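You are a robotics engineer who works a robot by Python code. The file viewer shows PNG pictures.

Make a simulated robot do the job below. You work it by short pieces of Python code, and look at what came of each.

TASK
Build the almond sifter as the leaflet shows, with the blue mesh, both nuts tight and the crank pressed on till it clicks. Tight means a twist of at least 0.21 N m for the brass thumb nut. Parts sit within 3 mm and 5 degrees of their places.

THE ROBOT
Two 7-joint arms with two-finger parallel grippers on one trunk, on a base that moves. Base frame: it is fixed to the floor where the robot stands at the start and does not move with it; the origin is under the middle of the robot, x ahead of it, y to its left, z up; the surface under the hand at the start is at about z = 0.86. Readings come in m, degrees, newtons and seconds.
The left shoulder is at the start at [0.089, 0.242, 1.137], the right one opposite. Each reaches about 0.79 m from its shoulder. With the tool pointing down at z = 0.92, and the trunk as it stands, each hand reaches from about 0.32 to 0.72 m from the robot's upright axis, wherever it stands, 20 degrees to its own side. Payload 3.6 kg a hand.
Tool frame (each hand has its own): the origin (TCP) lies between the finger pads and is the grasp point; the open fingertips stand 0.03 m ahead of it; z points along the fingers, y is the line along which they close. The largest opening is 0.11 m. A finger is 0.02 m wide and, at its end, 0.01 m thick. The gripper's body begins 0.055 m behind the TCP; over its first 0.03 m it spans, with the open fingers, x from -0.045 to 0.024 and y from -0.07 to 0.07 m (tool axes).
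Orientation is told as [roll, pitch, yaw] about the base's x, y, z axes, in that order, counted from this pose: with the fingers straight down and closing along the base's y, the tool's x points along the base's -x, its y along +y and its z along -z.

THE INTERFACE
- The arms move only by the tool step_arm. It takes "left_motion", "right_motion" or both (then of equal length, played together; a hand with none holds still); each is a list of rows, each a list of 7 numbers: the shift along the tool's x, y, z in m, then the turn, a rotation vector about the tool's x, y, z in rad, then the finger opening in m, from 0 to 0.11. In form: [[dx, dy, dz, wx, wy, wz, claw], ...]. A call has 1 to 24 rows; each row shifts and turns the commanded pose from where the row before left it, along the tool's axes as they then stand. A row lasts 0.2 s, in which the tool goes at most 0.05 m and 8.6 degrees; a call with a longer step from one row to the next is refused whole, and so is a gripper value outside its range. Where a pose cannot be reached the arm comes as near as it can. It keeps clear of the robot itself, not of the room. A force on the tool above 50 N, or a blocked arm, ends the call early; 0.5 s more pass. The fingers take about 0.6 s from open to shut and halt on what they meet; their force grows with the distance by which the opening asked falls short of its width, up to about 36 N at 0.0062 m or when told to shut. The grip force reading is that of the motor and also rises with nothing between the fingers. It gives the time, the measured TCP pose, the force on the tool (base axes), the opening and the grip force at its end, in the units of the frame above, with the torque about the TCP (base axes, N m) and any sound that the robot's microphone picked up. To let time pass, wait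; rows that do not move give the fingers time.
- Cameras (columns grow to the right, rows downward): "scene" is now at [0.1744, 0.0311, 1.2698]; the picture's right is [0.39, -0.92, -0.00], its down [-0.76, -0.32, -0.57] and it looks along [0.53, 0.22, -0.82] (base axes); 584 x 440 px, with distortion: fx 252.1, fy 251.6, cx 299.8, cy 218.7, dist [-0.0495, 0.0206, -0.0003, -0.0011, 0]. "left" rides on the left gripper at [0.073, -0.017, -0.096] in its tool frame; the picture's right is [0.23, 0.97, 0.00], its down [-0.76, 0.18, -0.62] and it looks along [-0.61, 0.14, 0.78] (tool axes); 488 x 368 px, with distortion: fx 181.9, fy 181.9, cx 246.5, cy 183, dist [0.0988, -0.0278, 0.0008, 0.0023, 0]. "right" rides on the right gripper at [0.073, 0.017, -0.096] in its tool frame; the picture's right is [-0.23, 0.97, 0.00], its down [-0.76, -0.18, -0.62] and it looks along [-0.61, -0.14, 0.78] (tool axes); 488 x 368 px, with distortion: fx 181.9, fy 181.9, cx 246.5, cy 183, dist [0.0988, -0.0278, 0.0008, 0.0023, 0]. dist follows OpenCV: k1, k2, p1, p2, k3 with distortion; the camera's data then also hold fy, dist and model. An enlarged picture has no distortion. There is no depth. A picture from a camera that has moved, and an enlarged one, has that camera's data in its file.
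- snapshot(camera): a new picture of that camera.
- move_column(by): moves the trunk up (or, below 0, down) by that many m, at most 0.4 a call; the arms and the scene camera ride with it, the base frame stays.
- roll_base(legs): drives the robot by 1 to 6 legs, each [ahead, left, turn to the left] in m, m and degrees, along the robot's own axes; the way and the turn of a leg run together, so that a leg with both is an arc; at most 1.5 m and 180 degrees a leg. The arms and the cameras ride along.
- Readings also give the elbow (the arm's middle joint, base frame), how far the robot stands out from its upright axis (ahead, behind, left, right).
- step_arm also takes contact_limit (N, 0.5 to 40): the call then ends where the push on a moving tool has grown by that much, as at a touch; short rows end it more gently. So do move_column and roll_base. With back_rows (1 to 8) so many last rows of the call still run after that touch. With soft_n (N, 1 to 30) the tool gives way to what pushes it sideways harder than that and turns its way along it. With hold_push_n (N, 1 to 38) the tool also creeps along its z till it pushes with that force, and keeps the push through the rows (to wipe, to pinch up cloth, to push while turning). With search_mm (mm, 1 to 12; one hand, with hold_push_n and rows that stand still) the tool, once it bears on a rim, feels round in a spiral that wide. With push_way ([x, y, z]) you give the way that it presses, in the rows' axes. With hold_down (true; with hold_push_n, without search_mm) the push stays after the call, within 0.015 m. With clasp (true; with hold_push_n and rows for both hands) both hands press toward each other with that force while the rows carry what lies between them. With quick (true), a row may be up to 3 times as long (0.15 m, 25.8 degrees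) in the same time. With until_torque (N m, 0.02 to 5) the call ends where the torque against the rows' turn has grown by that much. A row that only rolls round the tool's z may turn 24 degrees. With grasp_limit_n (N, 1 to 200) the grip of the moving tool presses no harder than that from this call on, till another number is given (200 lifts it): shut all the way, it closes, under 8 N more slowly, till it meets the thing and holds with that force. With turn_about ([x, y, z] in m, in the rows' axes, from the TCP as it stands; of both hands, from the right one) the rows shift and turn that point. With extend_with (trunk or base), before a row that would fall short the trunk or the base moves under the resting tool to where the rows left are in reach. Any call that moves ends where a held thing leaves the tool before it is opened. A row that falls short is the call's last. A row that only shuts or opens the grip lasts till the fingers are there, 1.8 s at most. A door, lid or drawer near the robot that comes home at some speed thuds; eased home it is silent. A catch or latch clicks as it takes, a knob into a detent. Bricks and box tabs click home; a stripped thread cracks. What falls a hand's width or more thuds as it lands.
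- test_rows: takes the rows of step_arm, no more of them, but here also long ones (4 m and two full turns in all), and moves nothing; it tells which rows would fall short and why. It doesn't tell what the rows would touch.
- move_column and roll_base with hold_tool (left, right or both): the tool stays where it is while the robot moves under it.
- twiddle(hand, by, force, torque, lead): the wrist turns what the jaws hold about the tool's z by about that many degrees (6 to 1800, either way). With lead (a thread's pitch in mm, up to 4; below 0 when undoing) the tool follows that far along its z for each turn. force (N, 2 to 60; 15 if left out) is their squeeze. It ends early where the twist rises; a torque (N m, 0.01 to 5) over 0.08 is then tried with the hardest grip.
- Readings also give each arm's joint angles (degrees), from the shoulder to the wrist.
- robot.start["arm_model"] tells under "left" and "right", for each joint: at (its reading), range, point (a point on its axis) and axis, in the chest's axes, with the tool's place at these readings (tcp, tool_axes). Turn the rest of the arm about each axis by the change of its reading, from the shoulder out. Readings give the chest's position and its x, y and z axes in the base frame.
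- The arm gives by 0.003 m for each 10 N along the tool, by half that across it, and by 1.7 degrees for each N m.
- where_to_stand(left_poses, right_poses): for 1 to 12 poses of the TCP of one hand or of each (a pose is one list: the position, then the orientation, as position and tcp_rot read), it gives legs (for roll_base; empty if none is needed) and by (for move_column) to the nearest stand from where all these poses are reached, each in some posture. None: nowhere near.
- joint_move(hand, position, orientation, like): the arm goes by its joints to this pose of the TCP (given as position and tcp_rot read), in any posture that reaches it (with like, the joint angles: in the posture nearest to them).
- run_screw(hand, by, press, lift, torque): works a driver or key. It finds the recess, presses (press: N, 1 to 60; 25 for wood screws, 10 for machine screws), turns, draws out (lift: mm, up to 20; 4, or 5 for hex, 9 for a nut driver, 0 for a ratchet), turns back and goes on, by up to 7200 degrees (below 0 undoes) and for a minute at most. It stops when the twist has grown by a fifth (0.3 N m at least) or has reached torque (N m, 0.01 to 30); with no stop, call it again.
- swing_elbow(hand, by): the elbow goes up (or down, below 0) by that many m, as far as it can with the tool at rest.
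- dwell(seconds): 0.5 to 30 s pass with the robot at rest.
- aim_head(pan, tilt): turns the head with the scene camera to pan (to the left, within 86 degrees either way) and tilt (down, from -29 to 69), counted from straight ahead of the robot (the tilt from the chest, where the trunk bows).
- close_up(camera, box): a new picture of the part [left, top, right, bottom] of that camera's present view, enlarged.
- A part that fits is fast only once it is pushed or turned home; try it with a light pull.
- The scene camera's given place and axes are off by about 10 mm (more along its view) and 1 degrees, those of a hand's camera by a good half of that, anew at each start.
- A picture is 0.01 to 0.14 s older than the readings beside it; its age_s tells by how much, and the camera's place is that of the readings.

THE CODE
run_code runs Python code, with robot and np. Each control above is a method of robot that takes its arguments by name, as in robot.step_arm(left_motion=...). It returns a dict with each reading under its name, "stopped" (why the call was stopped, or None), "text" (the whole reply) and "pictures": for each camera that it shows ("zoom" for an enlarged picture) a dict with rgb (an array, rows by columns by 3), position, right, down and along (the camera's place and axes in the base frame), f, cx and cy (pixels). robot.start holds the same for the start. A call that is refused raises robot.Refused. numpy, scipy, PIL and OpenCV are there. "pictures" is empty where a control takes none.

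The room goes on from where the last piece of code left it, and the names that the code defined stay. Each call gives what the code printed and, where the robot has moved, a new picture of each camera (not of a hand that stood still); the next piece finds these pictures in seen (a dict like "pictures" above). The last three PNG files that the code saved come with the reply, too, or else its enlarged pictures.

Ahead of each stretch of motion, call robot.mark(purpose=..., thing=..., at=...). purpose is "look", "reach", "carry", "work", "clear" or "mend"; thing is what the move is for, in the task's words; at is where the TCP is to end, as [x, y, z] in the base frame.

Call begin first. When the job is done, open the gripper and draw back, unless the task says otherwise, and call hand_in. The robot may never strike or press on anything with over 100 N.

Request:
begin()

```text
The code runs in /workdir/runs/start0.
t: 0.0
left_position: [0.4189, 0.1623, 1.1441]
left_tcp_rot: [0.1, -0.1, 0.1]
left_ft_force: [-0.6, -0.4, 1.0]
left_ft_torque: [-0.02, -0.02, 0.01]
left_grip_width: 0.1099
left_finger_force: 0.0
left_joint angles: [138.5, 40.2, -98.1, 110.1, 161.9, -117.8, 109.2]
left_elbow: [0.2965, 0.4208, 1.2892]
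right_position: [0.4233, -0.156, 1.2043]
right_tcp_rot: [0.0, -0.1, 0.0]
right_ft_force: [0.4, -0.2, 1.1]
right_ft_torque: [0.01, 0.01, 0.01]
right_grip_width: 0.1101
right_finger_force: 0.0
right_joint angles: [140.5, 35.9, -92.6, 100.0, -102.2, 131.2, -160.0]
right_elbow: [0.2988, -0.4024, 1.3069]
trunk travel left (down, up): [-0.254, 0.509]
robot x, y, heading: [0.0027, 0.002, 0.0]
stands out: [0.479, 0.27, 0.486, 0.465]
chest position: [0.0697, -0.0006, 1.141]
chest axes: [[0.9813, 0.0, -0.1926], [0.0, 1.0, 0.0], [0.1926, 0.0, 0.9813]]
head pan, tilt: [22.6, 55.0]
at 0 s; pictures: scene, right, left
```

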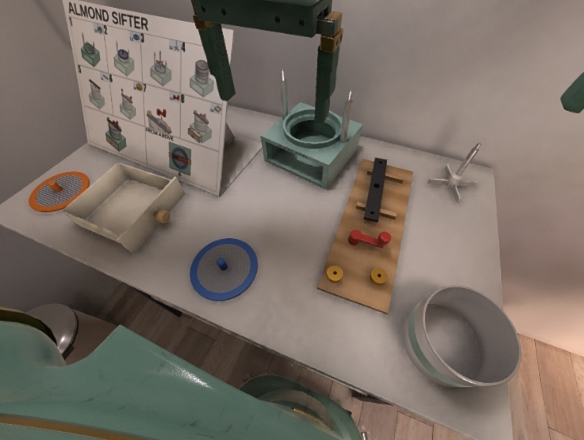

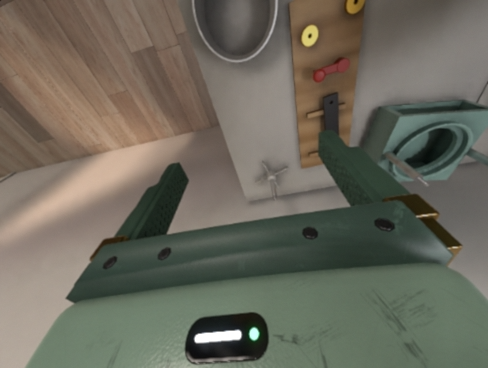

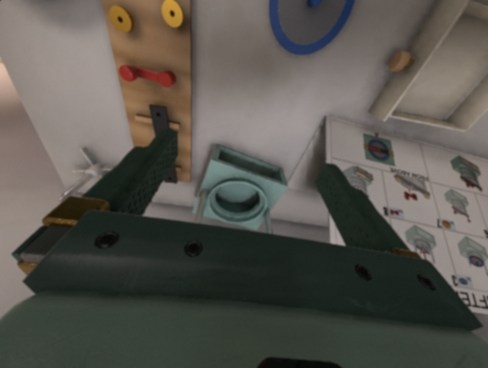

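```python
from PIL import Image
print(robot.start.keys())
def save(pic,name,scale=1):
    im=Image.fromarray(pic['rgb'])
    if scale!=1: im=im.resize((int(im.width*scale),int(im.height*scale)),Image.LANCZOS)
    im.save(name)
def zoom(cam,box,name=None):
    r=robot.close_up(camera=cam,box=box)
    p=r['pictures']['zoom']
    if name: save(p,name)
    return p
p=zoom('scene',[55,0,245,200],'a.png'); print(p['rgb'].shape, {k:v for k,v in p.items() if k!='rgb'})
p=zoom('scene',[65,10,155,85],'b.png')
p=zoom('scene',[140,25,230,105],'c.png')
print(robot.start['arm_model'])
```

```text
dict_keys(['stopped', 'text', 't', 'left_position', 'left_tcp_rot', 'left_ft_force', 'left_ft_torque', 'left_grip_width', 'left_finger_force', 'left_joint angles', 'left_elbow', 'right_position', 'right_tcp_rot', 'right_ft_force', 'right_ft_torque', 'right_grip_width', 'right_finger_force', 'right_joint angles', 'right_elbow', 'trunk travel left (down, up)', 'robot x, y, heading', 'stands out', 'chest position', 'chest axes', 'head pan, tilt', 'pictures', 'arm_model'])
(443, 584, 3) {'position': array([0.1744, 0.0311, 1.2698]), 'right': array([ 3.851e-01, -9.229e-01, -2.000e-04]), 'down': array([-0.7563, -0.3155, -0.5731]), 'along': array([ 0.5288,  0.2208, -0.8195]), 'f': 540.4, 'cx': 620.1, 'cy': 482.9, 'age_s': 0.115}
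{'left': {'at': [138.53, 40.16, -98.12, 110.11, 161.94, -117.79, 109.23], 'range': [[-66.0, 170.0], [-23.0, 147.0], [-147.0, 147.0], [2.0, 144.0], [-164.0, 164.0], [-164.0, 164.0], [-172.0, 172.0]], 'point': [[0.0193, 0.1737, 0.0002], [0.0193, 0.2417, 0.0002], [0.0667, 0.3021, 0.0538], [0.1925, 0.4209, 0.1901], [0.2414, 0.345, 0.2249], [0.3045, 0.1625, 0.2571], [0.3151, 0.1625, 0.2032]], 'axis': [[0.0, -1.0, 0.0], [-0.7496, 0.0, 0.6619], [-0.5058, -0.6449, -0.5729], [0.6818, 0.108, -0.7235], [-0.3224, 0.9322, -0.1647], [-0.8989, 0.2846, 0.3333], [-0.1926, 0.0001, 0.9813]], 'slides': [False, False, False, False, False, False, False], 'tcp': [0.3411, 0.1625, 0.0707], 'tool_axes': [[-0.9813, -0.0009, -0.1926], [-0.0009, 1.0, -0.0002], [0.1926, -0.0001, -0.9813]]}, 'right': {'at': [140.47, 35.92, -92.58, 99.96, -102.16, 131.16, -159.95], 'range': [[-66.0, 170.0], [-23.0, 147.0], [-147.0, 147.0], [2.0, 144.0], [-164.0, 164.0], [-164.0, 164.0], [-172.0, 172.0]], 'point': [[0.0193, -0.1737, 0.0002], [0.0193, -0.2417, 0.0002], [0.0675, -0.2966, 0.0587], [0.1919, -0.4012, 0.2075], [0.2375, -0.3312, 0.2561], [0.2987, -0.1553, 0.3166], [0.3093, -0.1553, 0.2627]], 'axis': [[0.0, -1.0, 0.0], [0.7717, 0.0, -0.636], [0.5151, -0.5867, 0.6249], [-0.7541, 0.0365, 0.6558], [0.3124, 0.8982, 0.3092], [-0.1953, 0.8134, -0.548], [0.1924, 0.0, -0.9813]], 'slides': [False, False, False, False, False, False, False], 'tcp': [0.3353, -0.1553, 0.1302], 'tool_axes': [[-0.9813, -0.0003, -0.1924], [-0.0003, 1.0, 0.0], [0.1924, 0.0, -0.9813]]}}
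at 0 s; pictures: a.png, b.png, c.png
```

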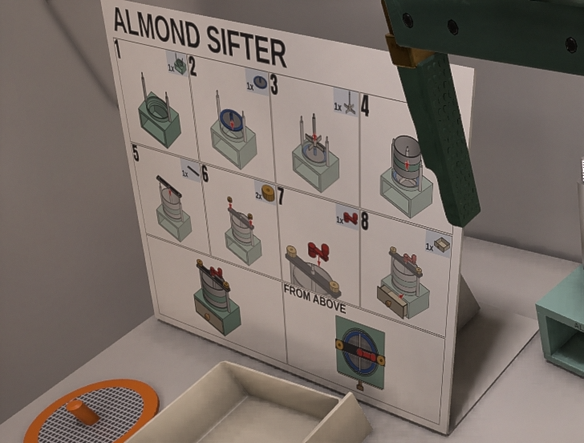

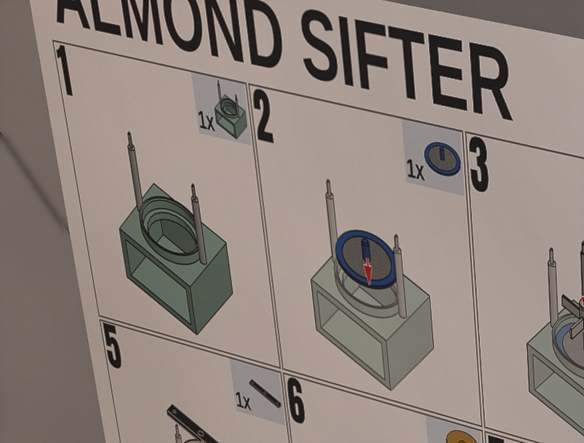

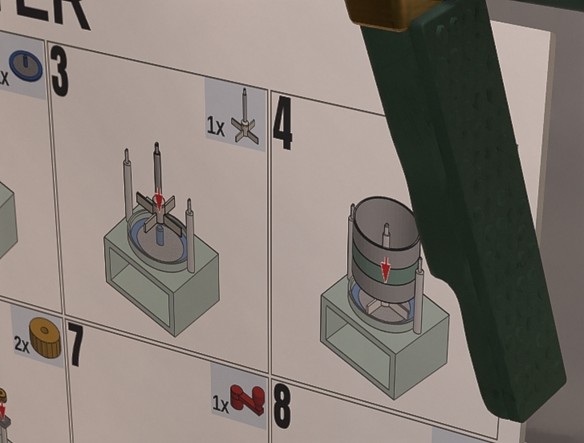

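```python
p=zoom('scene',[75,65,150,125],'a.png')
p=zoom('scene',[140,82,225,150],'b.png')
p=zoom('scene',[95,110,205,185],'c.png')
```

```text
at 0 s; pictures: a.png, b.png, c.png
```

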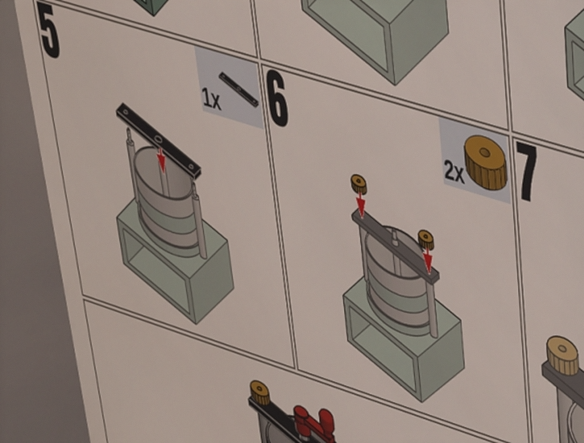

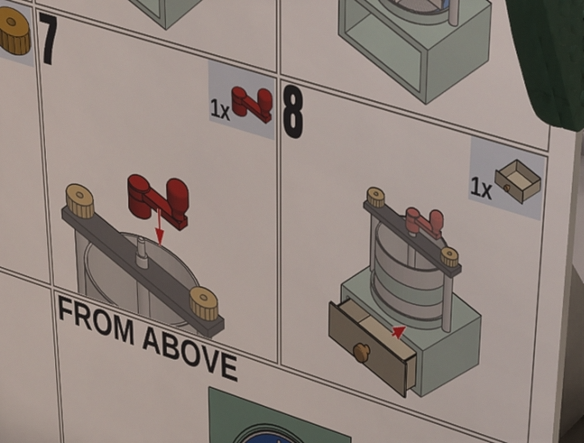

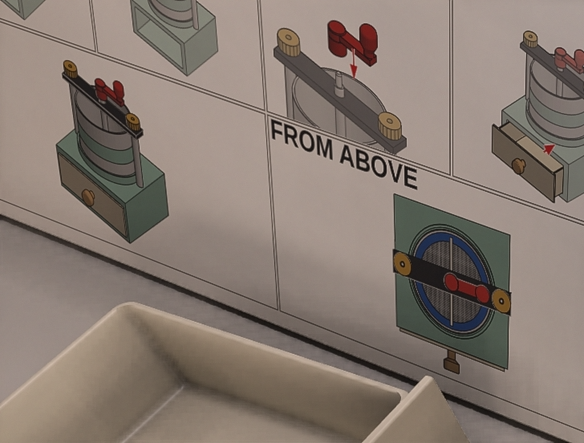

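```python
p=zoom('scene',[245,60,385,195],'a.png')
p=zoom('scene',[305,150,435,320],'b.png')
p=zoom('scene',[410,130,500,210],'c.png')
```

```text
at 0 s; pictures: a.png, b.png, c.png
```

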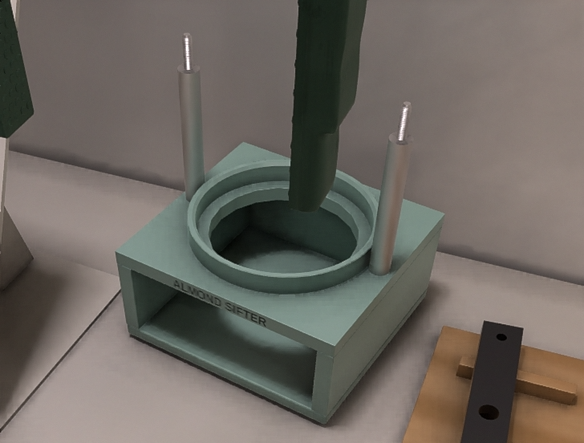

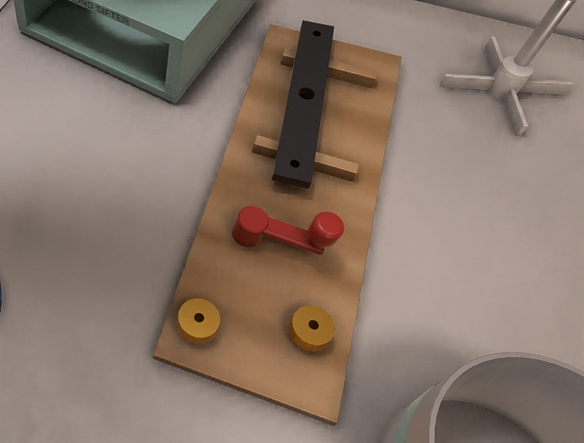

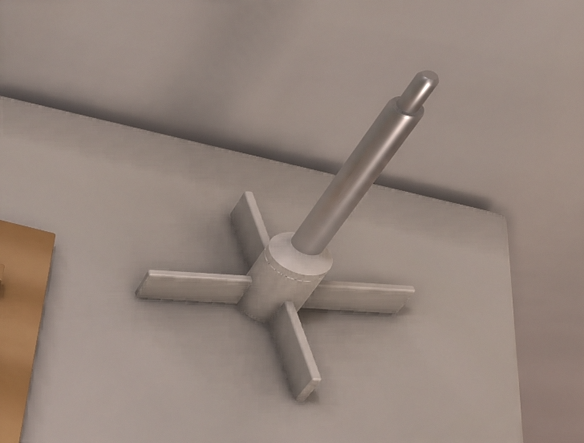

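```python
p=zoom('scene',[20,150,195,265],'a.png')
p=zoom('scene',[175,228,275,308],'b.png')
p=zoom('scene',[390,275,540,400],'c.png')
```

```text
at 0 s; pictures: a.png, b.png, c.png
```

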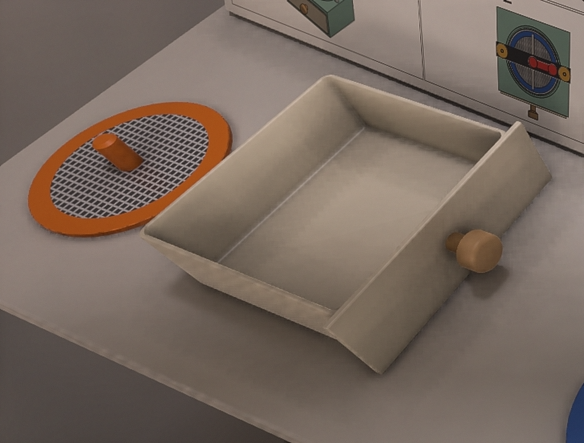

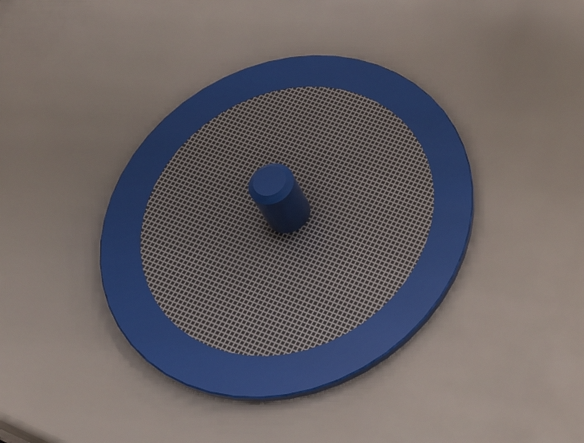

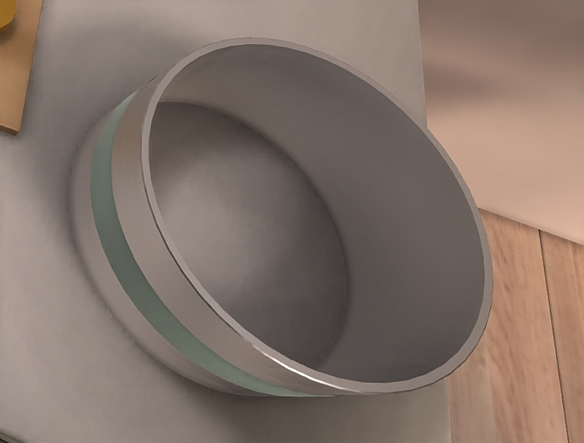

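```python
import cv2
from scipy.spatial.transform import Rotation as Rot
from PIL import ImageDraw
np.set_printoptions(precision=4,suppress=True,linewidth=160)
for c,p in robot.start['pictures'].items(): print(c,{k:v for k,v in p.items() if k!='rgb'})
def ray(p,u,v):
    if 'dist' in p and p['dist'] is not None:
        K=np.array([[p['f'],0,p['cx']],[0,p.get('fy',p['f']),p['cy']],[0,0,1.]])
        x,y=cv2.undistortPoints(np.array([[[u,v]]],float),K,np.array(p['dist'],float))[0,0]
    else:
        x=(u-p['cx'])/p['f']; y=(v-p['cy'])/p.get('fy',p['f'])
    d=np.array(p['right'])*x+np.array(p['down'])*y+np.array(p['along'])
    return np.array(p['position'],float), d/np.linalg.norm(d)
def onz(p,u,v,z):
    o,d=ray(p,u,v); return o+d*(z-o[2])/d[2]
def proj(p,X):
    X=np.atleast_2d(np.array(X,float))-np.array(p['position'])
    x=X@np.array(p['right']); y=X@np.array(p['down']); z=X@np.array(p['along'])
    x=x/z;y=y/z
    if 'dist' in p and p['dist'] is not None:
        k1,k2,p1,p2,k3=p['dist']; r2=x*x+y*y; s=1+k1*r2+k2*r2**2+k3*r2**3
        x,y=x*s+2*p1*x*y+p2*(r2+2*x*x), y*s+p1*(r2+2*y*y)+2*p2*x*y
    return np.squeeze(np.stack([p['f']*x+p['cx'],p.get('fy',p['f'])*y+p['cy']],-1))
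def tri(obs):
    A=np.zeros((3,3));b=np.zeros(3);R=[]
    for p,u,v in obs:
        o,d=ray(p,u,v); M=np.eye(3)-np.outer(d,d); A+=M;b+=M@o;R.append((o,M))
    X=np.linalg.solve(A,b)
    return X,np.array([np.linalg.norm(M@(X-o)) for o,M in R])*1000
Z={}
Z['L_base']=zoom('left',[180,135,305,240],'a.png')
Z['L_board']=zoom('left',[85,0,215,135],'b.png')
Z['R_board']=zoom('right',[270,0,390,130],'c.png')
for k in Z: print(k,Z[k]['rgb'].shape,Z[k]['f'],Z[k]['cx'],Z[k]['cy'])
```

```text
scene {'position': array([0.1744, 0.0311, 1.2698]), 'right': array([ 0.3851, -0.9229, -0.0002]), 'down': array([-0.7563, -0.3155, -0.5731]), 'along': array([ 0.5288,  0.2208, -0.8195]), 'f': 252.1, 'cx': 299.8, 'cy': 218.7, 'fy': 251.6, 'dist': array([-0.0495,  0.0206, -0.0003, -0.0011,  0.    ]), 'model': 'radial', 'age_s': 0.115}
right {'position': array([ 0.3516, -0.1361,  1.2995]), 'right': array([0.2282, 0.9736, 0.0003]), 'down': array([ 0.7613, -0.1787,  0.6232]), 'along': array([ 0.6068, -0.142 , -0.782 ]), 'f': 181.9, 'cx': 246.5, 'cy': 183.0, 'fy': 181.9, 'dist': array([ 0.0988, -0.0278,  0.0008,  0.0023,  0.    ]), 'model': 'radial', 'age_s': 0.106}
left {'position': array([0.347 , 0.1457, 1.2397]), 'right': array([-0.2277,  0.9737, -0.0006]), 'down': array([0.7621, 0.1786, 0.6223]), 'along': array([ 0.6061,  0.1413, -0.7828]), 'f': 181.9, 'cx': 246.5, 'cy': 183.0, 'fy': 181.9, 'dist': array([ 0.0988, -0.0278,  0.0008,  0.0023,  0.    ]), 'model': 'radial', 'age_s': 0.133}
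L_base (372, 488, 3) 650.1 258.3 170.5
L_board (372, 488, 3) 536.0 513.8 506.7
R_board (372, 488, 3) 557.6 2.3 526.7
at 0 s; pictures: a.png, b.png, c.png
```

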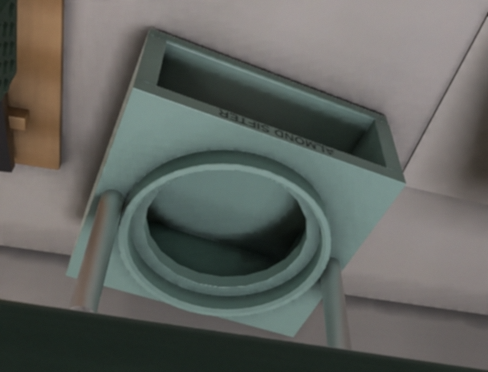

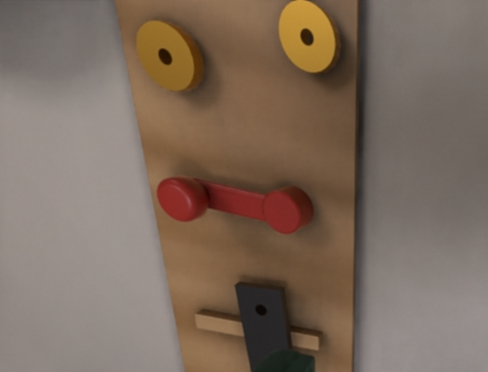

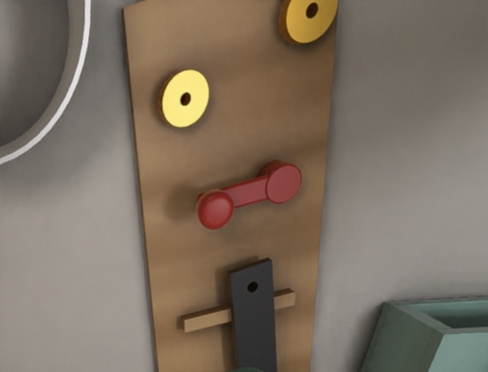

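```python
Z['S_base']=zoom('scene',[245,60,385,195])
Z['S_board']=zoom('scene',[305,150,435,320])
Z['S_ag']=zoom('scene',[410,130,500,210])
Z['S_drawer']=zoom('scene',[20,150,195,265])
Z['S_mesh']=zoom('scene',[175,228,275,308])
Z['S_drum']=zoom('scene',[390,275,540,400])
Z['R_base']=zoom('right',[360,90,488,195],'a.png')
Z['R_ag']=zoom('right',[240,150,305,205],'b.png')
Z['R_drum']=zoom('right',[180,0,290,75],'c.png')
for n,o in dict(nutL=[(Z['S_board'],199,317.5),(Z['L_board'],307,36.5),(Z['R_board'],312,10)],
 nutR=[(Z['S_board'],314,325),(Z['L_board'],165,56),(Z['R_board'],185.5,99)],
 hub=[(Z['S_board'],253,220),(Z['L_board'],285,210),(Z['R_board'],284,184)],
 knob=[(Z['S_board'],327,226),(Z['L_board'],177,199),(Z['R_board'],214,211)],
 barhole=[(Z['S_board'],295,163),(Z['L_board'],261,310),(Z['R_board'],252.5,287)],
 baseFRtop=[(Z['S_base'],334,346),(Z['L_base'],133,86)],
 baseFLtop=[(Z['S_base'],116,251),(Z['L_base'],405,182)],
 baseFRbot=[(Z['S_base'],326,424),(Z['L_base'],150,28)],
 baseFLbot=[(Z['S_base'],129,334),(Z['L_base'],384,114)],
 baseBRtop=[(Z['S_base'],445,214),(Z['L_base'],66,273)],
 baseBLtop=[(Z['S_base'],244,142),(Z['L_base'],293,336)],
 ).items(): print(n,*tri(o))
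```

```text
nutL [0.3556 0.04   0.871 ] [3.8334 3.1268 5.1496]
nutR [ 0.3798 -0.0312  0.8726] [4.7187 3.4742 5.2572]
hub [0.4388 0.028  0.877 ] [3.9919 2.6572 5.3172]
knob [ 0.44   -0.0214  0.8986] [5.3835 3.964  4.2978]
barhole [0.5017 0.0112 0.8767] [4.8468 3.0994 3.9578]
baseFRtop [0.5509 0.1219 0.916 ] [3.135 3.135]
baseFLtop [0.5951 0.3051 0.9024] [0.324 0.324]
baseFRbot [0.5525 0.1215 0.84  ] [2.5 2.5]
baseFLbot [0.5891 0.3001 0.8301] [0.8988 0.8988]
baseBRtop [0.7173 0.0923 0.9154] [4.3161 4.3161]
baseBLtop [0.7806 0.2794 0.8936] [2.7138 2.7138]
at 0 s; pictures: a.png, b.png, c.png
```

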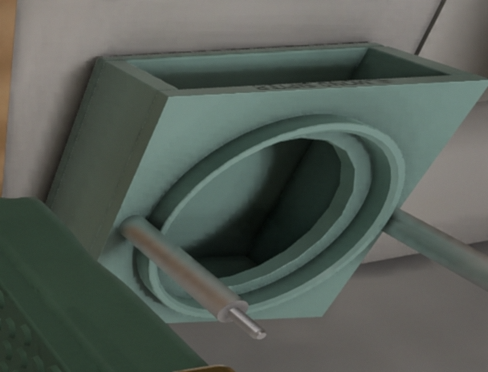

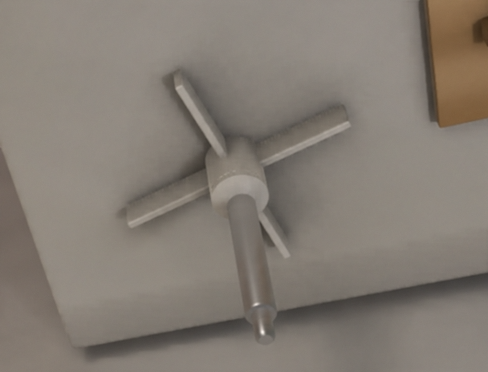

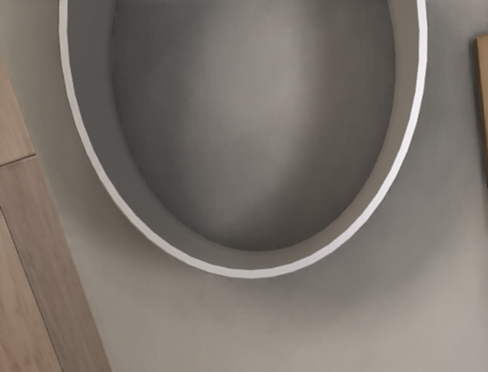

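```python
Z['L_mesh']=zoom('left',[262,0,362,65],'a.png')
Z['L_drawer']=zoom('left',[360,0,488,140],'b.png')
Z['L_ag']=zoom('left',[50,135,130,205],'c.png')
```

```text
at 0 s; pictures: a.png, b.png, c.png
```

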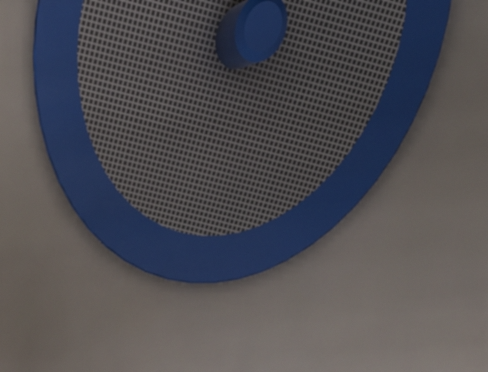

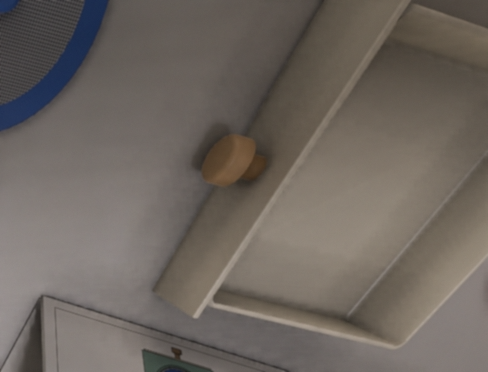

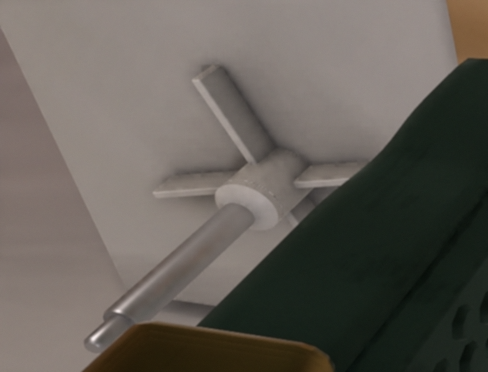

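```python
from scipy.optimize import least_squares
for k in Z: Z[k]['cam']={'S':'scene','L':'left','R':'right'}[k[0]]
OBS={}
def ob(name,*lst):
    for k,u,v in lst: OBS.setdefault(name,{})[k]=(u,v)
ob('nutL',('S_board',199,317.5),('L_board',307,36.5),('R_board',312,10))
ob('nutR',('S_board',314,325),('L_board',165,56),('R_board',185.5,99))
ob('hub',('S_board',253,220),('L_board',285,210),('R_board',284,184))
ob('barhole1',('S_board',295,163),('L_board',261,310),('R_board',252.5,287))
ob('FRtop',('S_base',334,346),('L_base',133,86),('R_base',168,96))
ob('FLtop',('S_base',116,251),('L_base',405,182))
ob('FRbot',('S_base',326,424),('L_base',150,28),('R_base',99,57))
ob('FLbot',('S_base',129,334),('L_base',384,114),('R_base',375,44))
ob('BRtop',('S_base',445,214),('L_base',66,273))
ob('BLtop',('S_base',244,142),('L_base',293,336),('R_base',324,317))
ob('postRtip',('S_base',407,104),('R_base',261,334))
ob('postRsh',('S_base',399,139),('R_base',232,312))
ob('agtip',('S_ag',428,78),('R_ag',265,337),('L_ag',93,344))
ob('bl1',('S_ag',149,271),('R_ag',349,123))
ob('bl2',('S_ag',248,192),('R_ag',288,257))
ob('bl3',('S_ag',414,288),('R_ag',130,224),('L_ag',155,194))
ob('bl4',('S_ag',316,380),('R_ag',178,84),('L_ag',196,81))
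ob('meshknob',('S_mesh',271.5,181),('L_mesh',262,30))
ob('drFtop',('S_drawer',518,123),('L_drawer',197,316))
ob('drFbot',('S_drawer',551,176),('L_drawer',154,291))
ob('drBtop',('S_drawer',329,74),('L_drawer',399,347))
ob('drknob',('S_drawer',485,251),('L_drawer',218,160))
ob('tabFR',('S_ag',507,213),('R_ag',73,346))
ob('boardFR',('S_board',401,57),('R_ag',440,126))
ob('boardFL',('S_board',270,25),('L_base',60,167))
CAL={c:np.zeros(6) for c in ('scene','left','right')}
def corr(p,cal=None):
    c=(cal or CAL)[p['cam']]
    R=np.stack([p['right'],p['down'],p['along']],1)
    U,_,Vt=np.linalg.svd(R);R=U@Vt
    R2=R@Rot.from_rotvec(c[:3]).as_matrix()
    q=dict(p); q['position']=np.array(p['position'])+R@c[3:]; q['right'],q['down'],q['along']=R2.T
    return q
CONS=[]  # functions of P dict -> residuals (in sigma units)
def samez(*n,s=0.0005): return lambda P:[(P[a][2]-P[n[0]][2])/s for a in n[1:]]
def vert(a,b,s=0.0005): return lambda P:list((P[a][:2]-P[b][:2])/s)
CONS=[samez('FRtop','FLtop','BRtop','BLtop'),samez('FRbot','FLbot'),samez('FRbot','tabFR','drFbot',s=0.002),samez('bl1','bl2','bl3','bl4'),samez('nutL','nutR'),samez('boardFR','boardFL'),
 vert('FRtop','FRbot'),vert('FLtop','FLbot'),vert('postRtip','postRsh'),
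 lambda P:list((P['FRtop']+P['BLtop']-P['FLtop']-P['BRtop'])[:2]/0.0007),
 lambda P:[np.dot(P['FLtop']-P['FRtop'],P['BRtop']-P['FRtop'])/0.17/0.0005],
 lambda P:list(((P['bl1']+P['bl2']+P['bl3']+P['bl4'])/4-P['agtip'])[:2]/0.0007),
 lambda P:[(P['tabFR'][2]-0.86)/0.006]]
def bundle(verbose=True):
    global CAL,PT
    names=list(OBS)
    x0=[CAL[c] for c in CAL]
    for n in names:
        o=[(corr(Z[k]),*uv) for k,uv in OBS[n].items()]
        x0.append(tri(o)[0] if len(o)>1 else onz(*o[0],0.9))
    x0=np.concatenate(x0)
    def un(x): return {c:x[6*i:6*i+6] for i,c in enumerate(CAL)},{n:x[18+3*i:21+3*i] for i,n in enumerate(names)}
    keys=sorted({k for n in names for k in OBS[n]})
    def f(x,det=False):
        cal,P=un(x);r=[];D={}
        C={k:corr(Z[k],cal) for k in keys}
        for n in names:
            for k,uv in OBS[n].items():
                e=(proj(C[k],P[n])-uv); D[n,k]=e
                r+=list(e/np.hypot(1.0,Z[k]['f']*0.0012))
        for c in cal:
            s=1 if c=='scene' else 0.55
            r+=list(cal[c][:3]/(np.radians(0.7)*s))+list(cal[c][3:]/(np.array([.006,.006,.01])*s))
        for g in CONS: r+=g(P)
        return D if det else np.array(r)
    s=least_squares(f,x0,x_scale=0.001,loss='soft_l1',f_scale=2)
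    CAL,PT=un(s.x)
    cov=np.linalg.pinv(s.jac.T@s.jac); sd=np.sqrt(np.diag(cov)); sc,sP=un(sd)
    if verbose:
        D=f(s.x,True)
        print('cost',s.cost)
        for c in CAL: print(c,np.degrees(CAL[c][:3]).round(2),(CAL[c][3:]*1000).round(1),'+-',np.degrees(sc[c][:3]).round(2),(sc[c][3:]*1000).round(1))
        for n in names: print(n,PT[n],'+-',(sP[n]*1000).round(1),{k:D[n,k].round(1).tolist() for k in OBS[n]})
bundle()
```

```text
cost 17.359727680109714
scene [ 0.02 -0.11 -0.05] [ 1.2 -4.5 -4.3] +- [0.24 0.22 0.24] [2.8 2.9 4. ]
left [0.37 0.09 0.16] [-0.5 -1.3  4.6] +- [0.25 0.22 0.23] [2.7 2.6 3.6]
right [ 0.54 -0.12 -0.2 ] [ 0.3  0.  -5. ] +- [0.26 0.23 0.23] [2.8 2.7 3.7]
nutL [0.353  0.041  0.8778] +- [3.3 2.5 4.9] {'S_board': [0.4, -0.0], 'L_board': [0.2, -0.2], 'R_board': [0.2, 0.2]}
nutR [ 0.3771 -0.0295  0.8778] +- [3.3 2.6 4.9] {'S_board': [0.2, -0.4], 'L_board': [0.2, -0.1], 'R_board': [-0.3, -0.1]}
hub [0.4348 0.0293 0.8837] +- [3.5 2.6 4.9] {'S_board': [-1.1, 0.2], 'L_board': [-0.8, 1.5], 'R_board': [-0.5, -1.2]}
barhole1 [0.4967 0.0128 0.8833] +- [3.8 2.6 4.9] {'S_board': [0.0, 0.1], 'L_board': [-0.0, -0.2], 'R_board': [0.2, 0.3]}
FRtop [0.5397 0.1212 0.9316] +- [4.1 2.9 4.4] {'S_base': [1.0, -0.3], 'L_base': [-0.3, 0.0], 'R_base': [1.3, 0.8]}
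FLtop [0.5695 0.2882 0.9317] +- [4.5 4.3 4.4] {'S_base': [0.5, 0.5], 'L_base': [-0.3, -0.0]}
FRbot [0.5399 0.1214 0.859 ] +- [4.1 2.9 5. ] {'S_base': [-0.9, 0.5], 'L_base': [0.2, -1.3], 'R_base': [-0.8, 0.5]}
FLbot [0.5695 0.2878 0.8588] +- [4.5 4.3 5.1] {'S_base': [0.3, -0.7], 'L_base': [1.3, 1.3], 'R_base': [-0.0, -1.1]}
BRtop [0.6966 0.0933 0.9315] +- [5.6 3.1 4.4] {'S_base': [-0.7, 0.3], 'L_base': [-0.2, 0.6]}
BLtop [0.7265 0.2605 0.9318] +- [6.  4.3 4.4] {'S_base': [-0.9, 0.4], 'L_base': [-0.1, -0.2], 'R_base': [-1.0, -0.1]}
postRtip [0.6207 0.1183 1.0416] +- [4.7 3.1 3.7] {'S_base': [-0.9, 0.7], 'R_base': [-0.1, 1.3]}
postRsh [0.6209 0.1184 1.0215] +- [4.7 3.1 3.9] {'S_base': [1.3, 0.2], 'R_base': [0.6, -0.7]}
agtip [ 0.6694 -0.1374  0.9704] +- [5.2 3.3 4.1] {'S_ag': [0.4, -0.9], 'R_ag': [-0.9, -0.7], 'L_ag': [0.8, 0.5]}
bl1 [ 0.6537 -0.087   0.8685] +- [5.1 3.1 5. ] {'S_ag': [0.4, 0.8], 'R_ag': [0.6, 0.2]}
bl2 [ 0.7201 -0.1211  0.8686] +- [5.9 3.4 5. ] {'S_ag': [-0.1, -0.7], 'R_ag': [-0.5, -0.8]}
bl3 [ 0.6856 -0.1877  0.8686] +- [5.5 3.8 5. ] {'S_ag': [-0.8, 0.3], 'R_ag': [-0.6, -0.0], 'L_ag': [-0.2, 0.2]}
bl4 [ 0.6193 -0.1534  0.8684] +- [4.8 3.4 5. ] {'S_ag': [0.7, -1.0], 'R_ag': [1.1, 1.1], 'L_ag': [-0.0, -2.0]}
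meshknob [0.2961 0.2292 0.8807] +- [3.4 3.6 5.1] {'S_mesh': [-0.8, -0.0], 'L_mesh': [-0.4, 0.0]}
drFtop [0.4115 0.4069 0.9066] +- [3.9 6.  5.7] {'S_drawer': [-0.7, -0.2], 'L_drawer': [-0.5, -0.1]}
drFbot [0.4116 0.4037 0.858 ] +- [3.9 5.6 5.4] {'S_drawer': [-0.3, -1.1], 'L_drawer': [-0.3, -0.6]}
drBtop [0.3991 0.5505 0.9077] +- [4.2 8.2 5.9] {'S_drawer': [-0.6, -0.4], 'L_drawer': [-0.4, -0.2]}
drknob [0.3335 0.3783 0.8833] +- [3.7 5.4 5.6] {'S_drawer': [2.1, 0.5], 'L_drawer': [1.3, 0.2]}
tabFR [ 0.7625 -0.2309  0.8587] +- [6.6 4.4 5. ] {'S_ag': [0.6, 0.4], 'R_ag': [0.8, 0.1]}
boardFR [ 0.6683 -0.0488  0.8622] +- [5.6 3.  5.5] {'S_board': [0.1, 0.1], 'R_ag': [0.2, 0.0]}
boardFL [0.6634 0.0716 0.8622] +- [5.7 3.1 5.5] {'S_board': [-0.4, 0.5], 'L_base': [-0.3, 0.4]}
at 0 s; pictures: none, as the robot has not moved
```

```python
C=lambda k:corr(Z[k])
def circ(k,pts,z):
    P=np.array([onz(C(k),u,v,z)[:2] for u,v in pts])
    A=np.c_[2*P,np.ones(len(P))]; s=np.linalg.lstsq(A,(P**2).sum(1),rcond=None)[0]
    r=np.sqrt(s[2]+s[0]**2+s[1]**2); return s[:2],round(r,4),((np.linalg.norm(P-s[:2],axis=1)-r)*1000).round(1)
def atxy(k,u,v,xy):
    o,d=ray(C(k),u,v); t=np.dot(np.array(xy[:2])-o[:2],d[:2])/np.dot(d[:2],d[:2]); return o+t*d
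print('mesh',circ('S_mesh',[(320,55),(472,190),(240,396),(100,255),(160,127),(420,312)],0.862))
print('mesh inner',circ('S_mesh',[(320,87),(434,192),(250,356),(141,245)],0.862))
print('knob',circ('S_mesh',[(249,186),(294,181),(274,163),(269,204)],0.880))
print('knobbase',onz(C('S_mesh'),289,215,0.862))
for z in (0.93,0.94,0.95):
    print('drum top',z,circ('S_drum',[(245,37),(141,140),(493,268),(375,394),(400,102),(215,308)],z),circ('R_drum',[(59,10),(245,278),(428,20),(110,205),(390,180)],z))
print('drum bot inner',circ('S_drum',[(170,102),(260,135),(330,215),(349,290),(325,360)],0.859),circ('R_drum',[(111,50),(150,185),(260,251),(360,180),(396,50)],0.859))
for z in (0.938,0.942,0.946):
    print('ring',z,circ('S_base',[(188,215),(285,279),(225,263),(350,263),(225,171),(355,181)],z),circ('L_base',[(118,232),(225,164),(331,242),(225,314)],z))
print('postL',onz(C('S_base'),188,68,1.0215),onz(C('S_base'),187,35,1.0416))
for n,uv in dict(Ftop_far=(518,123),Ftop_near=(329,333),Btop_far=(329,74),Btop_near=(140,235),sideF_near=(331,317),sideF_far=(503,131)).items(): print(n,onz(C('S_drawer'),*uv,0.908))
print(onz(C('S_drawer'),381,374,0.859),onz(C('S_drawer'),551,176,0.859))
for n,uv in dict(h1=(295,163),h2=(307,93),h3=(317,33),c1=(273,175),c2=(311,181),c3=(303,20),c4=(334,26)).items(): print(n,onz(C('S_board'),*uv,0.8833))
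print('ag shoulder',atxy('S_ag',405,107,PT['agtip']),'hub top',atxy('S_ag',301,254,PT['agtip']))
print('orange',onz(C('S_drawer'),105,143,0.881))
print('leaflet',onz(C('L_drawer'),44,296,0.859))
Z['S_crank']=zoom('scene',[340,220,400,260],'a.png')
Z['S_nuts']=zoom('scene',[320,255,395,295],'b.png')
Z['S_agtip']=zoom('scene',[455,135,495,170],'c.png')
```

```text
mesh (array([0.2945, 0.2271]), np.float64(0.0589), array([ 0.4,  0.7,  0.6,  0.5, -1. , -1.3]))
mesh inner (array([0.2943, 0.2266]), np.float64(0.047), array([ 0., -0.,  0., -0.]))
knob (array([0.2958, 0.2288]), np.float64(0.007), array([-0., -0.,  0.,  0.]))
knobbase [0.2938 0.2264 0.862 ]
drum top 0.93 (array([ 0.3211, -0.1494]), np.float64(0.0608), array([ 0.3,  0.2,  0.1,  0.5, -0.5, -0.7])) (array([ 0.3189, -0.1478]), np.float64(0.061), array([-0.9, -0.4,  0.9,  1.3, -0.8]))
drum top 0.94 (array([ 0.3169, -0.1442]), np.float64(0.059), array([ 0.3,  0.2,  0.1,  0.5, -0.5, -0.7])) (array([ 0.3197, -0.1474]), np.float64(0.0594), array([-0.9, -0.4,  0.8,  1.3, -0.8]))
drum top 0.95 (array([ 0.3127, -0.139 ]), np.float64(0.0572), array([ 0.3,  0.2,  0.1,  0.5, -0.5, -0.7])) (array([ 0.3205, -0.1471]), np.float64(0.0577), array([-0.9, -0.4,  0.8,  1.2, -0.8]))
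drum bot inner (array([ 0.3168, -0.1452]), np.float64(0.057), array([ 0.2, -0.4,  0.2,  0.1, -0.1])) (array([ 0.3187, -0.1471]), np.float64(0.0564), array([-0.2, -0.1,  1. , -1.5,  0.8]))
ring 0.938 (array([0.6429, 0.1947]), np.float64(0.0672), array([-0.4,  1.3, -1.1, -0.2,  0.8, -0.5])) (array([0.6407, 0.1922]), np.float64(0.0672), array([ 0.6, -0.7,  0.6, -0.6]))
ring 0.942 (array([0.6374, 0.1928]), np.float64(0.0664), array([-0.4,  1.3, -1.1, -0.2,  0.8, -0.5])) (array([0.6368, 0.1916]), np.float64(0.0663), array([ 0.6, -0.7,  0.6, -0.6]))
ring 0.946 (array([0.6319, 0.1908]), np.float64(0.0656), array([-0.4,  1.3, -1.1, -0.2,  0.8, -0.5])) (array([0.6329, 0.1909]), np.float64(0.0653), array([ 0.6, -0.7,  0.6, -0.6]))
postL [0.6485 0.2658 1.0215] [0.6478 0.2649 1.0416]
Ftop_far [0.4106 0.4051 0.908 ]
Ftop_near [0.2499 0.3975 0.908 ]
Btop_far [0.3988 0.5493 0.908 ]
Btop_near [0.2569 0.5457 0.908 ]
sideF_near [0.2576 0.404  0.908 ]
sideF_far [0.4014 0.4092 0.908 ]
[0.2508 0.3982 0.859 ] [0.4103 0.402  0.859 ]
h1 [0.4968 0.0129 0.8833]
h2 [0.571  0.0205 0.8833]
h3 [0.6452 0.0283 0.8833]
c1 [0.4794 0.0254 0.8833]
c2 [ 0.485  -0.002   0.8833]
c3 [0.6572 0.0436 0.8833]
c4 [0.66   0.0163 0.8833]
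ag shoulder [ 0.6695 -0.137   0.9571] hub top [ 0.6693 -0.1377  0.884 ]
orange [0.3075 0.673  0.881 ]
leaflet [0.4326 0.3289 0.859 ]
at 0 s; pictures: a.png, b.png, c.png
```

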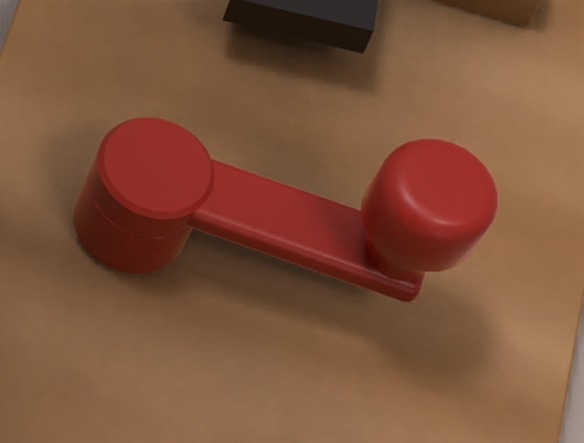

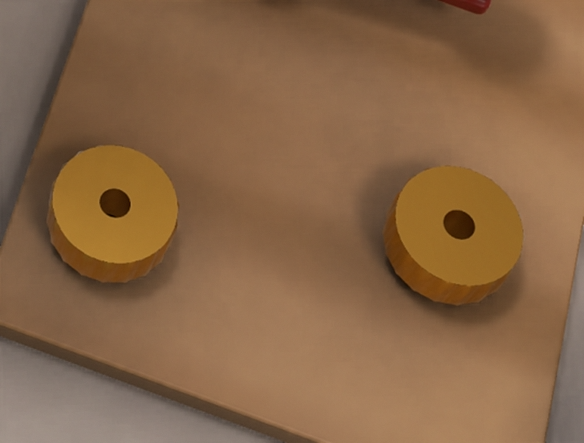

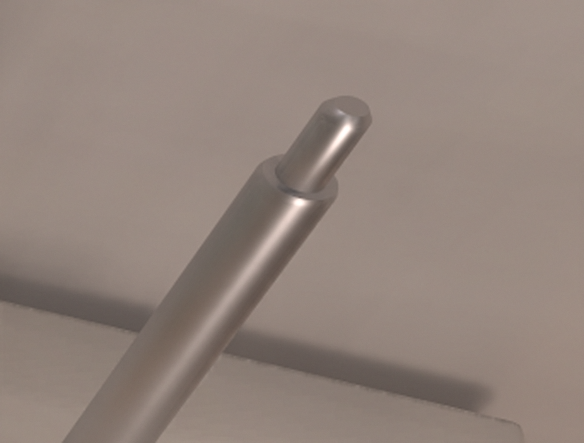

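```python
R0=np.diag([-1.,1,-1])
def RM(r,p,y): return Rot.from_euler('xyz',[r,p,y],degrees=True).as_matrix()@R0
def RPY(R): return Rot.from_matrix(R@R0.T).as_euler('xyz',degrees=True)
ST=dict(robot.start)
def upd(r):
    for k,v in r.items():
        if k not in('pictures',): ST[k]=v
    return r
def pose(h): return np.array(ST[h+'_position'],float),RM(*ST[h+'_tcp_rot'])
GR={'left':0.11,'right':0.11}
def rows_from(p,R,poses):
    rows=[]
    for q,Q,g in poses:
        rows.append([*(R.T@(q-p)),*Rot.from_matrix(R.T@Q).as_rotvec(),g]); p,R=q,Q
    return [[float(x) for x in r] for r in rows]
def path(h,wps,step=0.035,ang=7.5,start=None,n=None,smooth=True):
    """wps: list of (pos,R or None,grip or None); rounded corners, eased ends"""
    p,R=start if start is not None else pose(h); g=GR[h]
    P=[p];Q=[R];G=[g];T=[0]
    for q,S,c in wps:
        q=np.array(q,float);S=Q[-1] if S is None else S;c=G[-1] if c is None else c
        T.append(T[-1]+max(np.linalg.norm(q-P[-1])/step,np.degrees(Rot.from_matrix(Q[-1].T@S).magnitude())/ang,1e-3)); P.append(q);Q.append(S);G.append(c)
    from scipy.spatial.transform import Slerp
    P=np.array(P);sl=Slerp(T,Rot.from_matrix(np.array(Q)))
    N=n or int(np.ceil(T[-1]+(1 if T[-1]>1.5 else 0)))
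    w=np.ones(N)
    if N>2: w[0]=w[-1]=0.5
    ts=np.cumsum(w)/w.sum()*T[-1]; ts[-1]=T[-1]
    at=lambda t:np.array([np.interp(t,T,P[:,i]) for i in range(3)])
    out=[]
    for t in ts:
        d=min(0.8,t,T[-1]-t) if smooth else 0
        out.append(((at(t-d)+at(t)+at(t+d))/3,sl(min(t,T[-1])).as_matrix(),float(np.interp(t,T,G))))
    return rows_from(p,R,out)
def show(r,h):
    print('t',r['t'],'stopped:',r['stopped'])
    for k in ('position','tcp_rot','ft_force','ft_torque','grip_width','finger_force','joint angles','elbow'): print(' ',h,k,r.get(h+'_'+k))
    for k in r:
        if 'sound' in k: print(' ',k,r[k])
def run(h,rows,quiet=False,**kw):
    for i in range(0,len(rows),24):
        r=upd(robot.step_arm(**{h+'_motion':rows[i:i+24]},**kw)); GR[h]=rows[min(i+23,len(rows)-1)][6]
        if r['stopped']: break
    if not quiet: print(r['text'])
    return r
def go(h,wps,step=0.035,ang=7.5,quiet=False,smooth=True,**kw): return run(h,path(h,wps,step,ang,smooth=smooth),quiet,**kw)
def test(h,wps):
    p,R=pose(h); r=robot.test_rows(**{h+'_motion':rows_from(p,R,[(np.array(q,float),Q,0.05) for q,Q in wps])}); print(r['text'])
S0=dict(robot.start['pictures']['scene'],cam='scene'); L0=dict(robot.start['pictures']['left'],cam='left')
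print('table edge',onz(corr(S0),5,228,.859),onz(corr(S0),350,388,.859),onz(corr(S0),510,420,.859))
print('leaflet bottom',onz(corr(S0),220,195,.859),onz(corr(S0),88,144,.859),'foot',onz(C('S_base'),118,290,.859))
for nm,uv,y in (('TR',(234,30),0.33),('TL',(62,0),0.70)):
    o,d=ray(corr(S0),*uv); print(nm,o+d*(y-o[1])/d[1])
test('left',[([0.294,0.227,0.95],RM(0,0,-40)),([0.294,0.227,0.895],RM(0,0,-40)),([0.5,0.21,1.04],RM(0,0,-60)),([0.633,0.191,1.02],RM(0,0,-70)),([0.633,0.191,0.97],RM(0,0,-70)),([0.648,0.265,1.10],RM(0,0,-70))])
test('right',[([0.669,-0.137,1.02],RM(0,0,0)),([0.669,-0.137,0.95],RM(0,0,0)),([0.633,0.191,1.08],RM(0,0,60))])
test('right',[([0.669,-0.137,1.02],RM(0,-45,-15)),([0.669,-0.137,0.94],RM(0,-45,-15)),([0.633,0.191,1.08],RM(0,-45,47)),([0.633,0.191,1.02],RM(0,-45,47))])
p=zoom('scene',[160,138,202,180],'a.png')
p=zoom('scene',[140,100,185,135],'b.png')
p=zoom('scene',[140,35,190,90],'c.png')
```

```text
table edge [0.1938 0.6839 0.859 ] [ 0.2061 -0.0323  0.859 ] [ 0.2525 -0.2381  0.859 ]
leaflet bottom [0.4361 0.328  0.859 ] [0.4516 0.751  0.859 ] foot [0.6102 0.3189 0.859 ]
TR [0.5996 0.33   1.1162]
TL [0.5743 0.7    1.1272]
left hand would fall short: row 1, 2 (row 1: joint 4 at its end (1 is at the shoulder); short by 0.058 m and 10.0 degrees; another posture of the arm reaches the last pose; with extend_with the robot looks for a place from which the rows are in reach)
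right hand would fall short: row 1, 2, 3 (row 1: joint 7 at its end (1 is at the shoulder); short by 0.074 m and 0.0 degrees; no clear posture reaches the last pose from here; it does with the base 0.141 m ahead and 0.141 to the left; with extend_with the robot looks for a place from which the rows are in reach)
right hand would fall short: row 3 (row 3: joint 7 at its end (1 is at the shoulder); short by 0.007 m and 1.0 degrees; another posture of the arm reaches the last pose; with extend_with the robot looks for a place from which the rows are in reach)
at 0 s; pictures: scene, a.png, b.png, c.png
```

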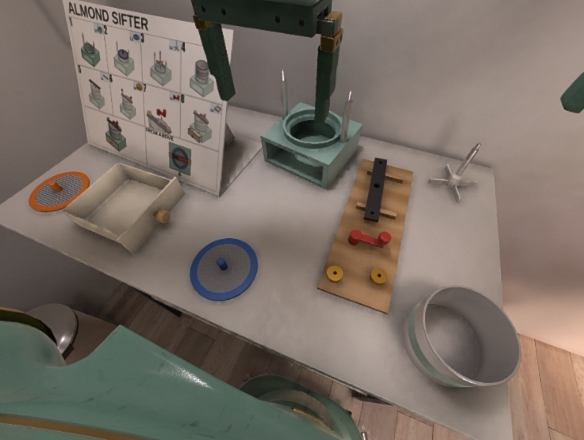

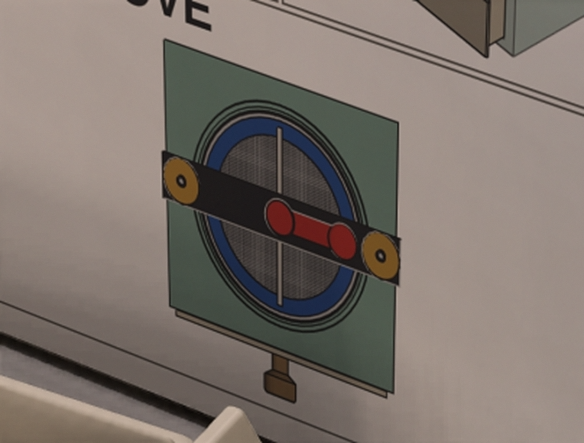

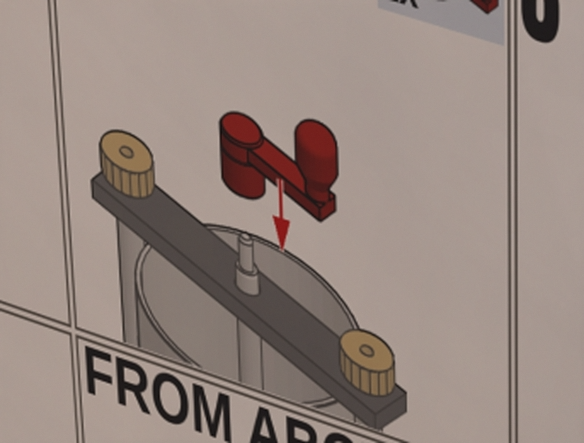

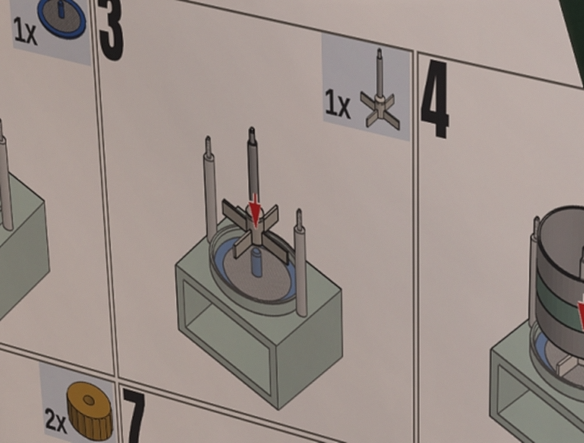

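```python
AM=robot.start['arm_model']
def chest(): 
    A=np.array(ST['chest axes']).T; return np.array(ST['chest position']),A
def fk(h,q,ch=None):
    m=AM[h];R=np.eye(3);t=np.zeros(3);pts=[]
    for a,p,ax,qq in zip(m['at'],m['point'],m['axis'],q):
        p=np.array(p);ax=np.array(ax)/np.linalg.norm(ax)
        pts.append(R@p+t)
        Ri=Rot.from_rotvec(ax*np.radians(qq-a)).as_matrix()
        t=t+R@(p-Ri@p);R=R@Ri
    c,A=ch or chest()
    return c+A@(R@np.array(m['tcp'])+t),A@R@np.array(m['tool_axes']).T,np.array([c+A@p for p in pts])
def ik(h,p,R,q0=None,ch=None,w=1e-5):
    q0=np.array(ST[h+'_joint angles'] if q0 is None else q0,float);rg=np.array(AM[h]['range'])
    def f(q):
        a,B,_=fk(h,q,ch); return np.r_[a-p,Rot.from_matrix(B@R.T).as_rotvec()*0.2,(q-q0)*w]
    s=least_squares(f,np.clip(q0,rg[:,0]+.1,rg[:,1]-.1),bounds=(rg[:,0],rg[:,1]),max_nfev=60)
    return s.x,np.linalg.norm(s.fun[:6])
print(fk('left',ST['left_joint angles']))
for j4 in (2,20,40,60,100,130,144):
    q=np.array(ST['left_joint angles']);q[3]=j4;P=fk('left',q)[2];print(j4,np.linalg.norm(P[5]-P[1]))
print(robot.where_to_stand(left_poses=[[0.294,0.227,0.895,0,0,-40],[0.294,0.227,0.94,0,0,-40]])['text'])
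print(robot.where_to_stand(left_poses=[[0.294,0.227,0.895,0,0,-40],[0.294,0.227,0.94,0,0,-40],[0.633,0.191,0.97,0,0,-70],[0.648,0.265,1.10,0,0,-70]])['text'])
print(robot.where_to_stand(left_poses=[[0.633,0.191,0.97,0,0,-70],[0.648,0.265,1.10,0,0,-70]],right_poses=[[0.633,0.191,1.10,0,0,0],[0.669,-0.137,0.95,0,0,0]])['text'])
print(robot.where_to_stand(right_poses=[[0.294,0.227,0.895,0,0,0],[0.633,0.191,0.97,0,0,0],[0.648,0.265,1.10,0,0,0],[0.669,-0.137,0.95,0,0,0]])['text'])
test('left',[([0.34,0.227,0.95],RM(0,0,-40)),([0.294,0.227,0.895],RM(0,0,-40))])
```

```text
(array([0.4182, 0.1621, 1.1447]), array([[-1.    , -0.0009,  0.0004],
       [-0.0009,  1.    , -0.0004],
       [-0.0004, -0.0004, -1.    ]]), array([[0.0887, 0.1731, 1.1375],
       [0.0887, 0.2411, 1.1375],
       [0.1455, 0.3015, 1.1809],
       [0.2952, 0.4205, 1.2903],
       [0.3499, 0.3446, 1.3151],
       [0.4182, 0.1622, 1.3346],
       [0.4182, 0.1622, 1.2797]]))
2 0.6009194979165099
20 0.6010150170096847
40 0.5838038594087247
60 0.5488853107203459
100 0.4307090419679185
130 0.30715875485888033
144 0.24191276009344748
legs: []
by: 0.1
legs: [[0.0, 0.0, -60.0]]
by: 0.2
legs: None
by: None
legs: [[0.0, 0.075, 0.0], [0.0, 0.0, 60.0]]
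by: 0.1
left hand would fall short: row 2 (row 2: joint 4 at its end (1 is at the shoulder); short by 0.06 m and 0.0 degrees; the last pose is in reach with the trunk moved by 0.05 m; with extend_with the robot looks for a place from which the rows are in reach)
at 0 s; pictures: scene
```

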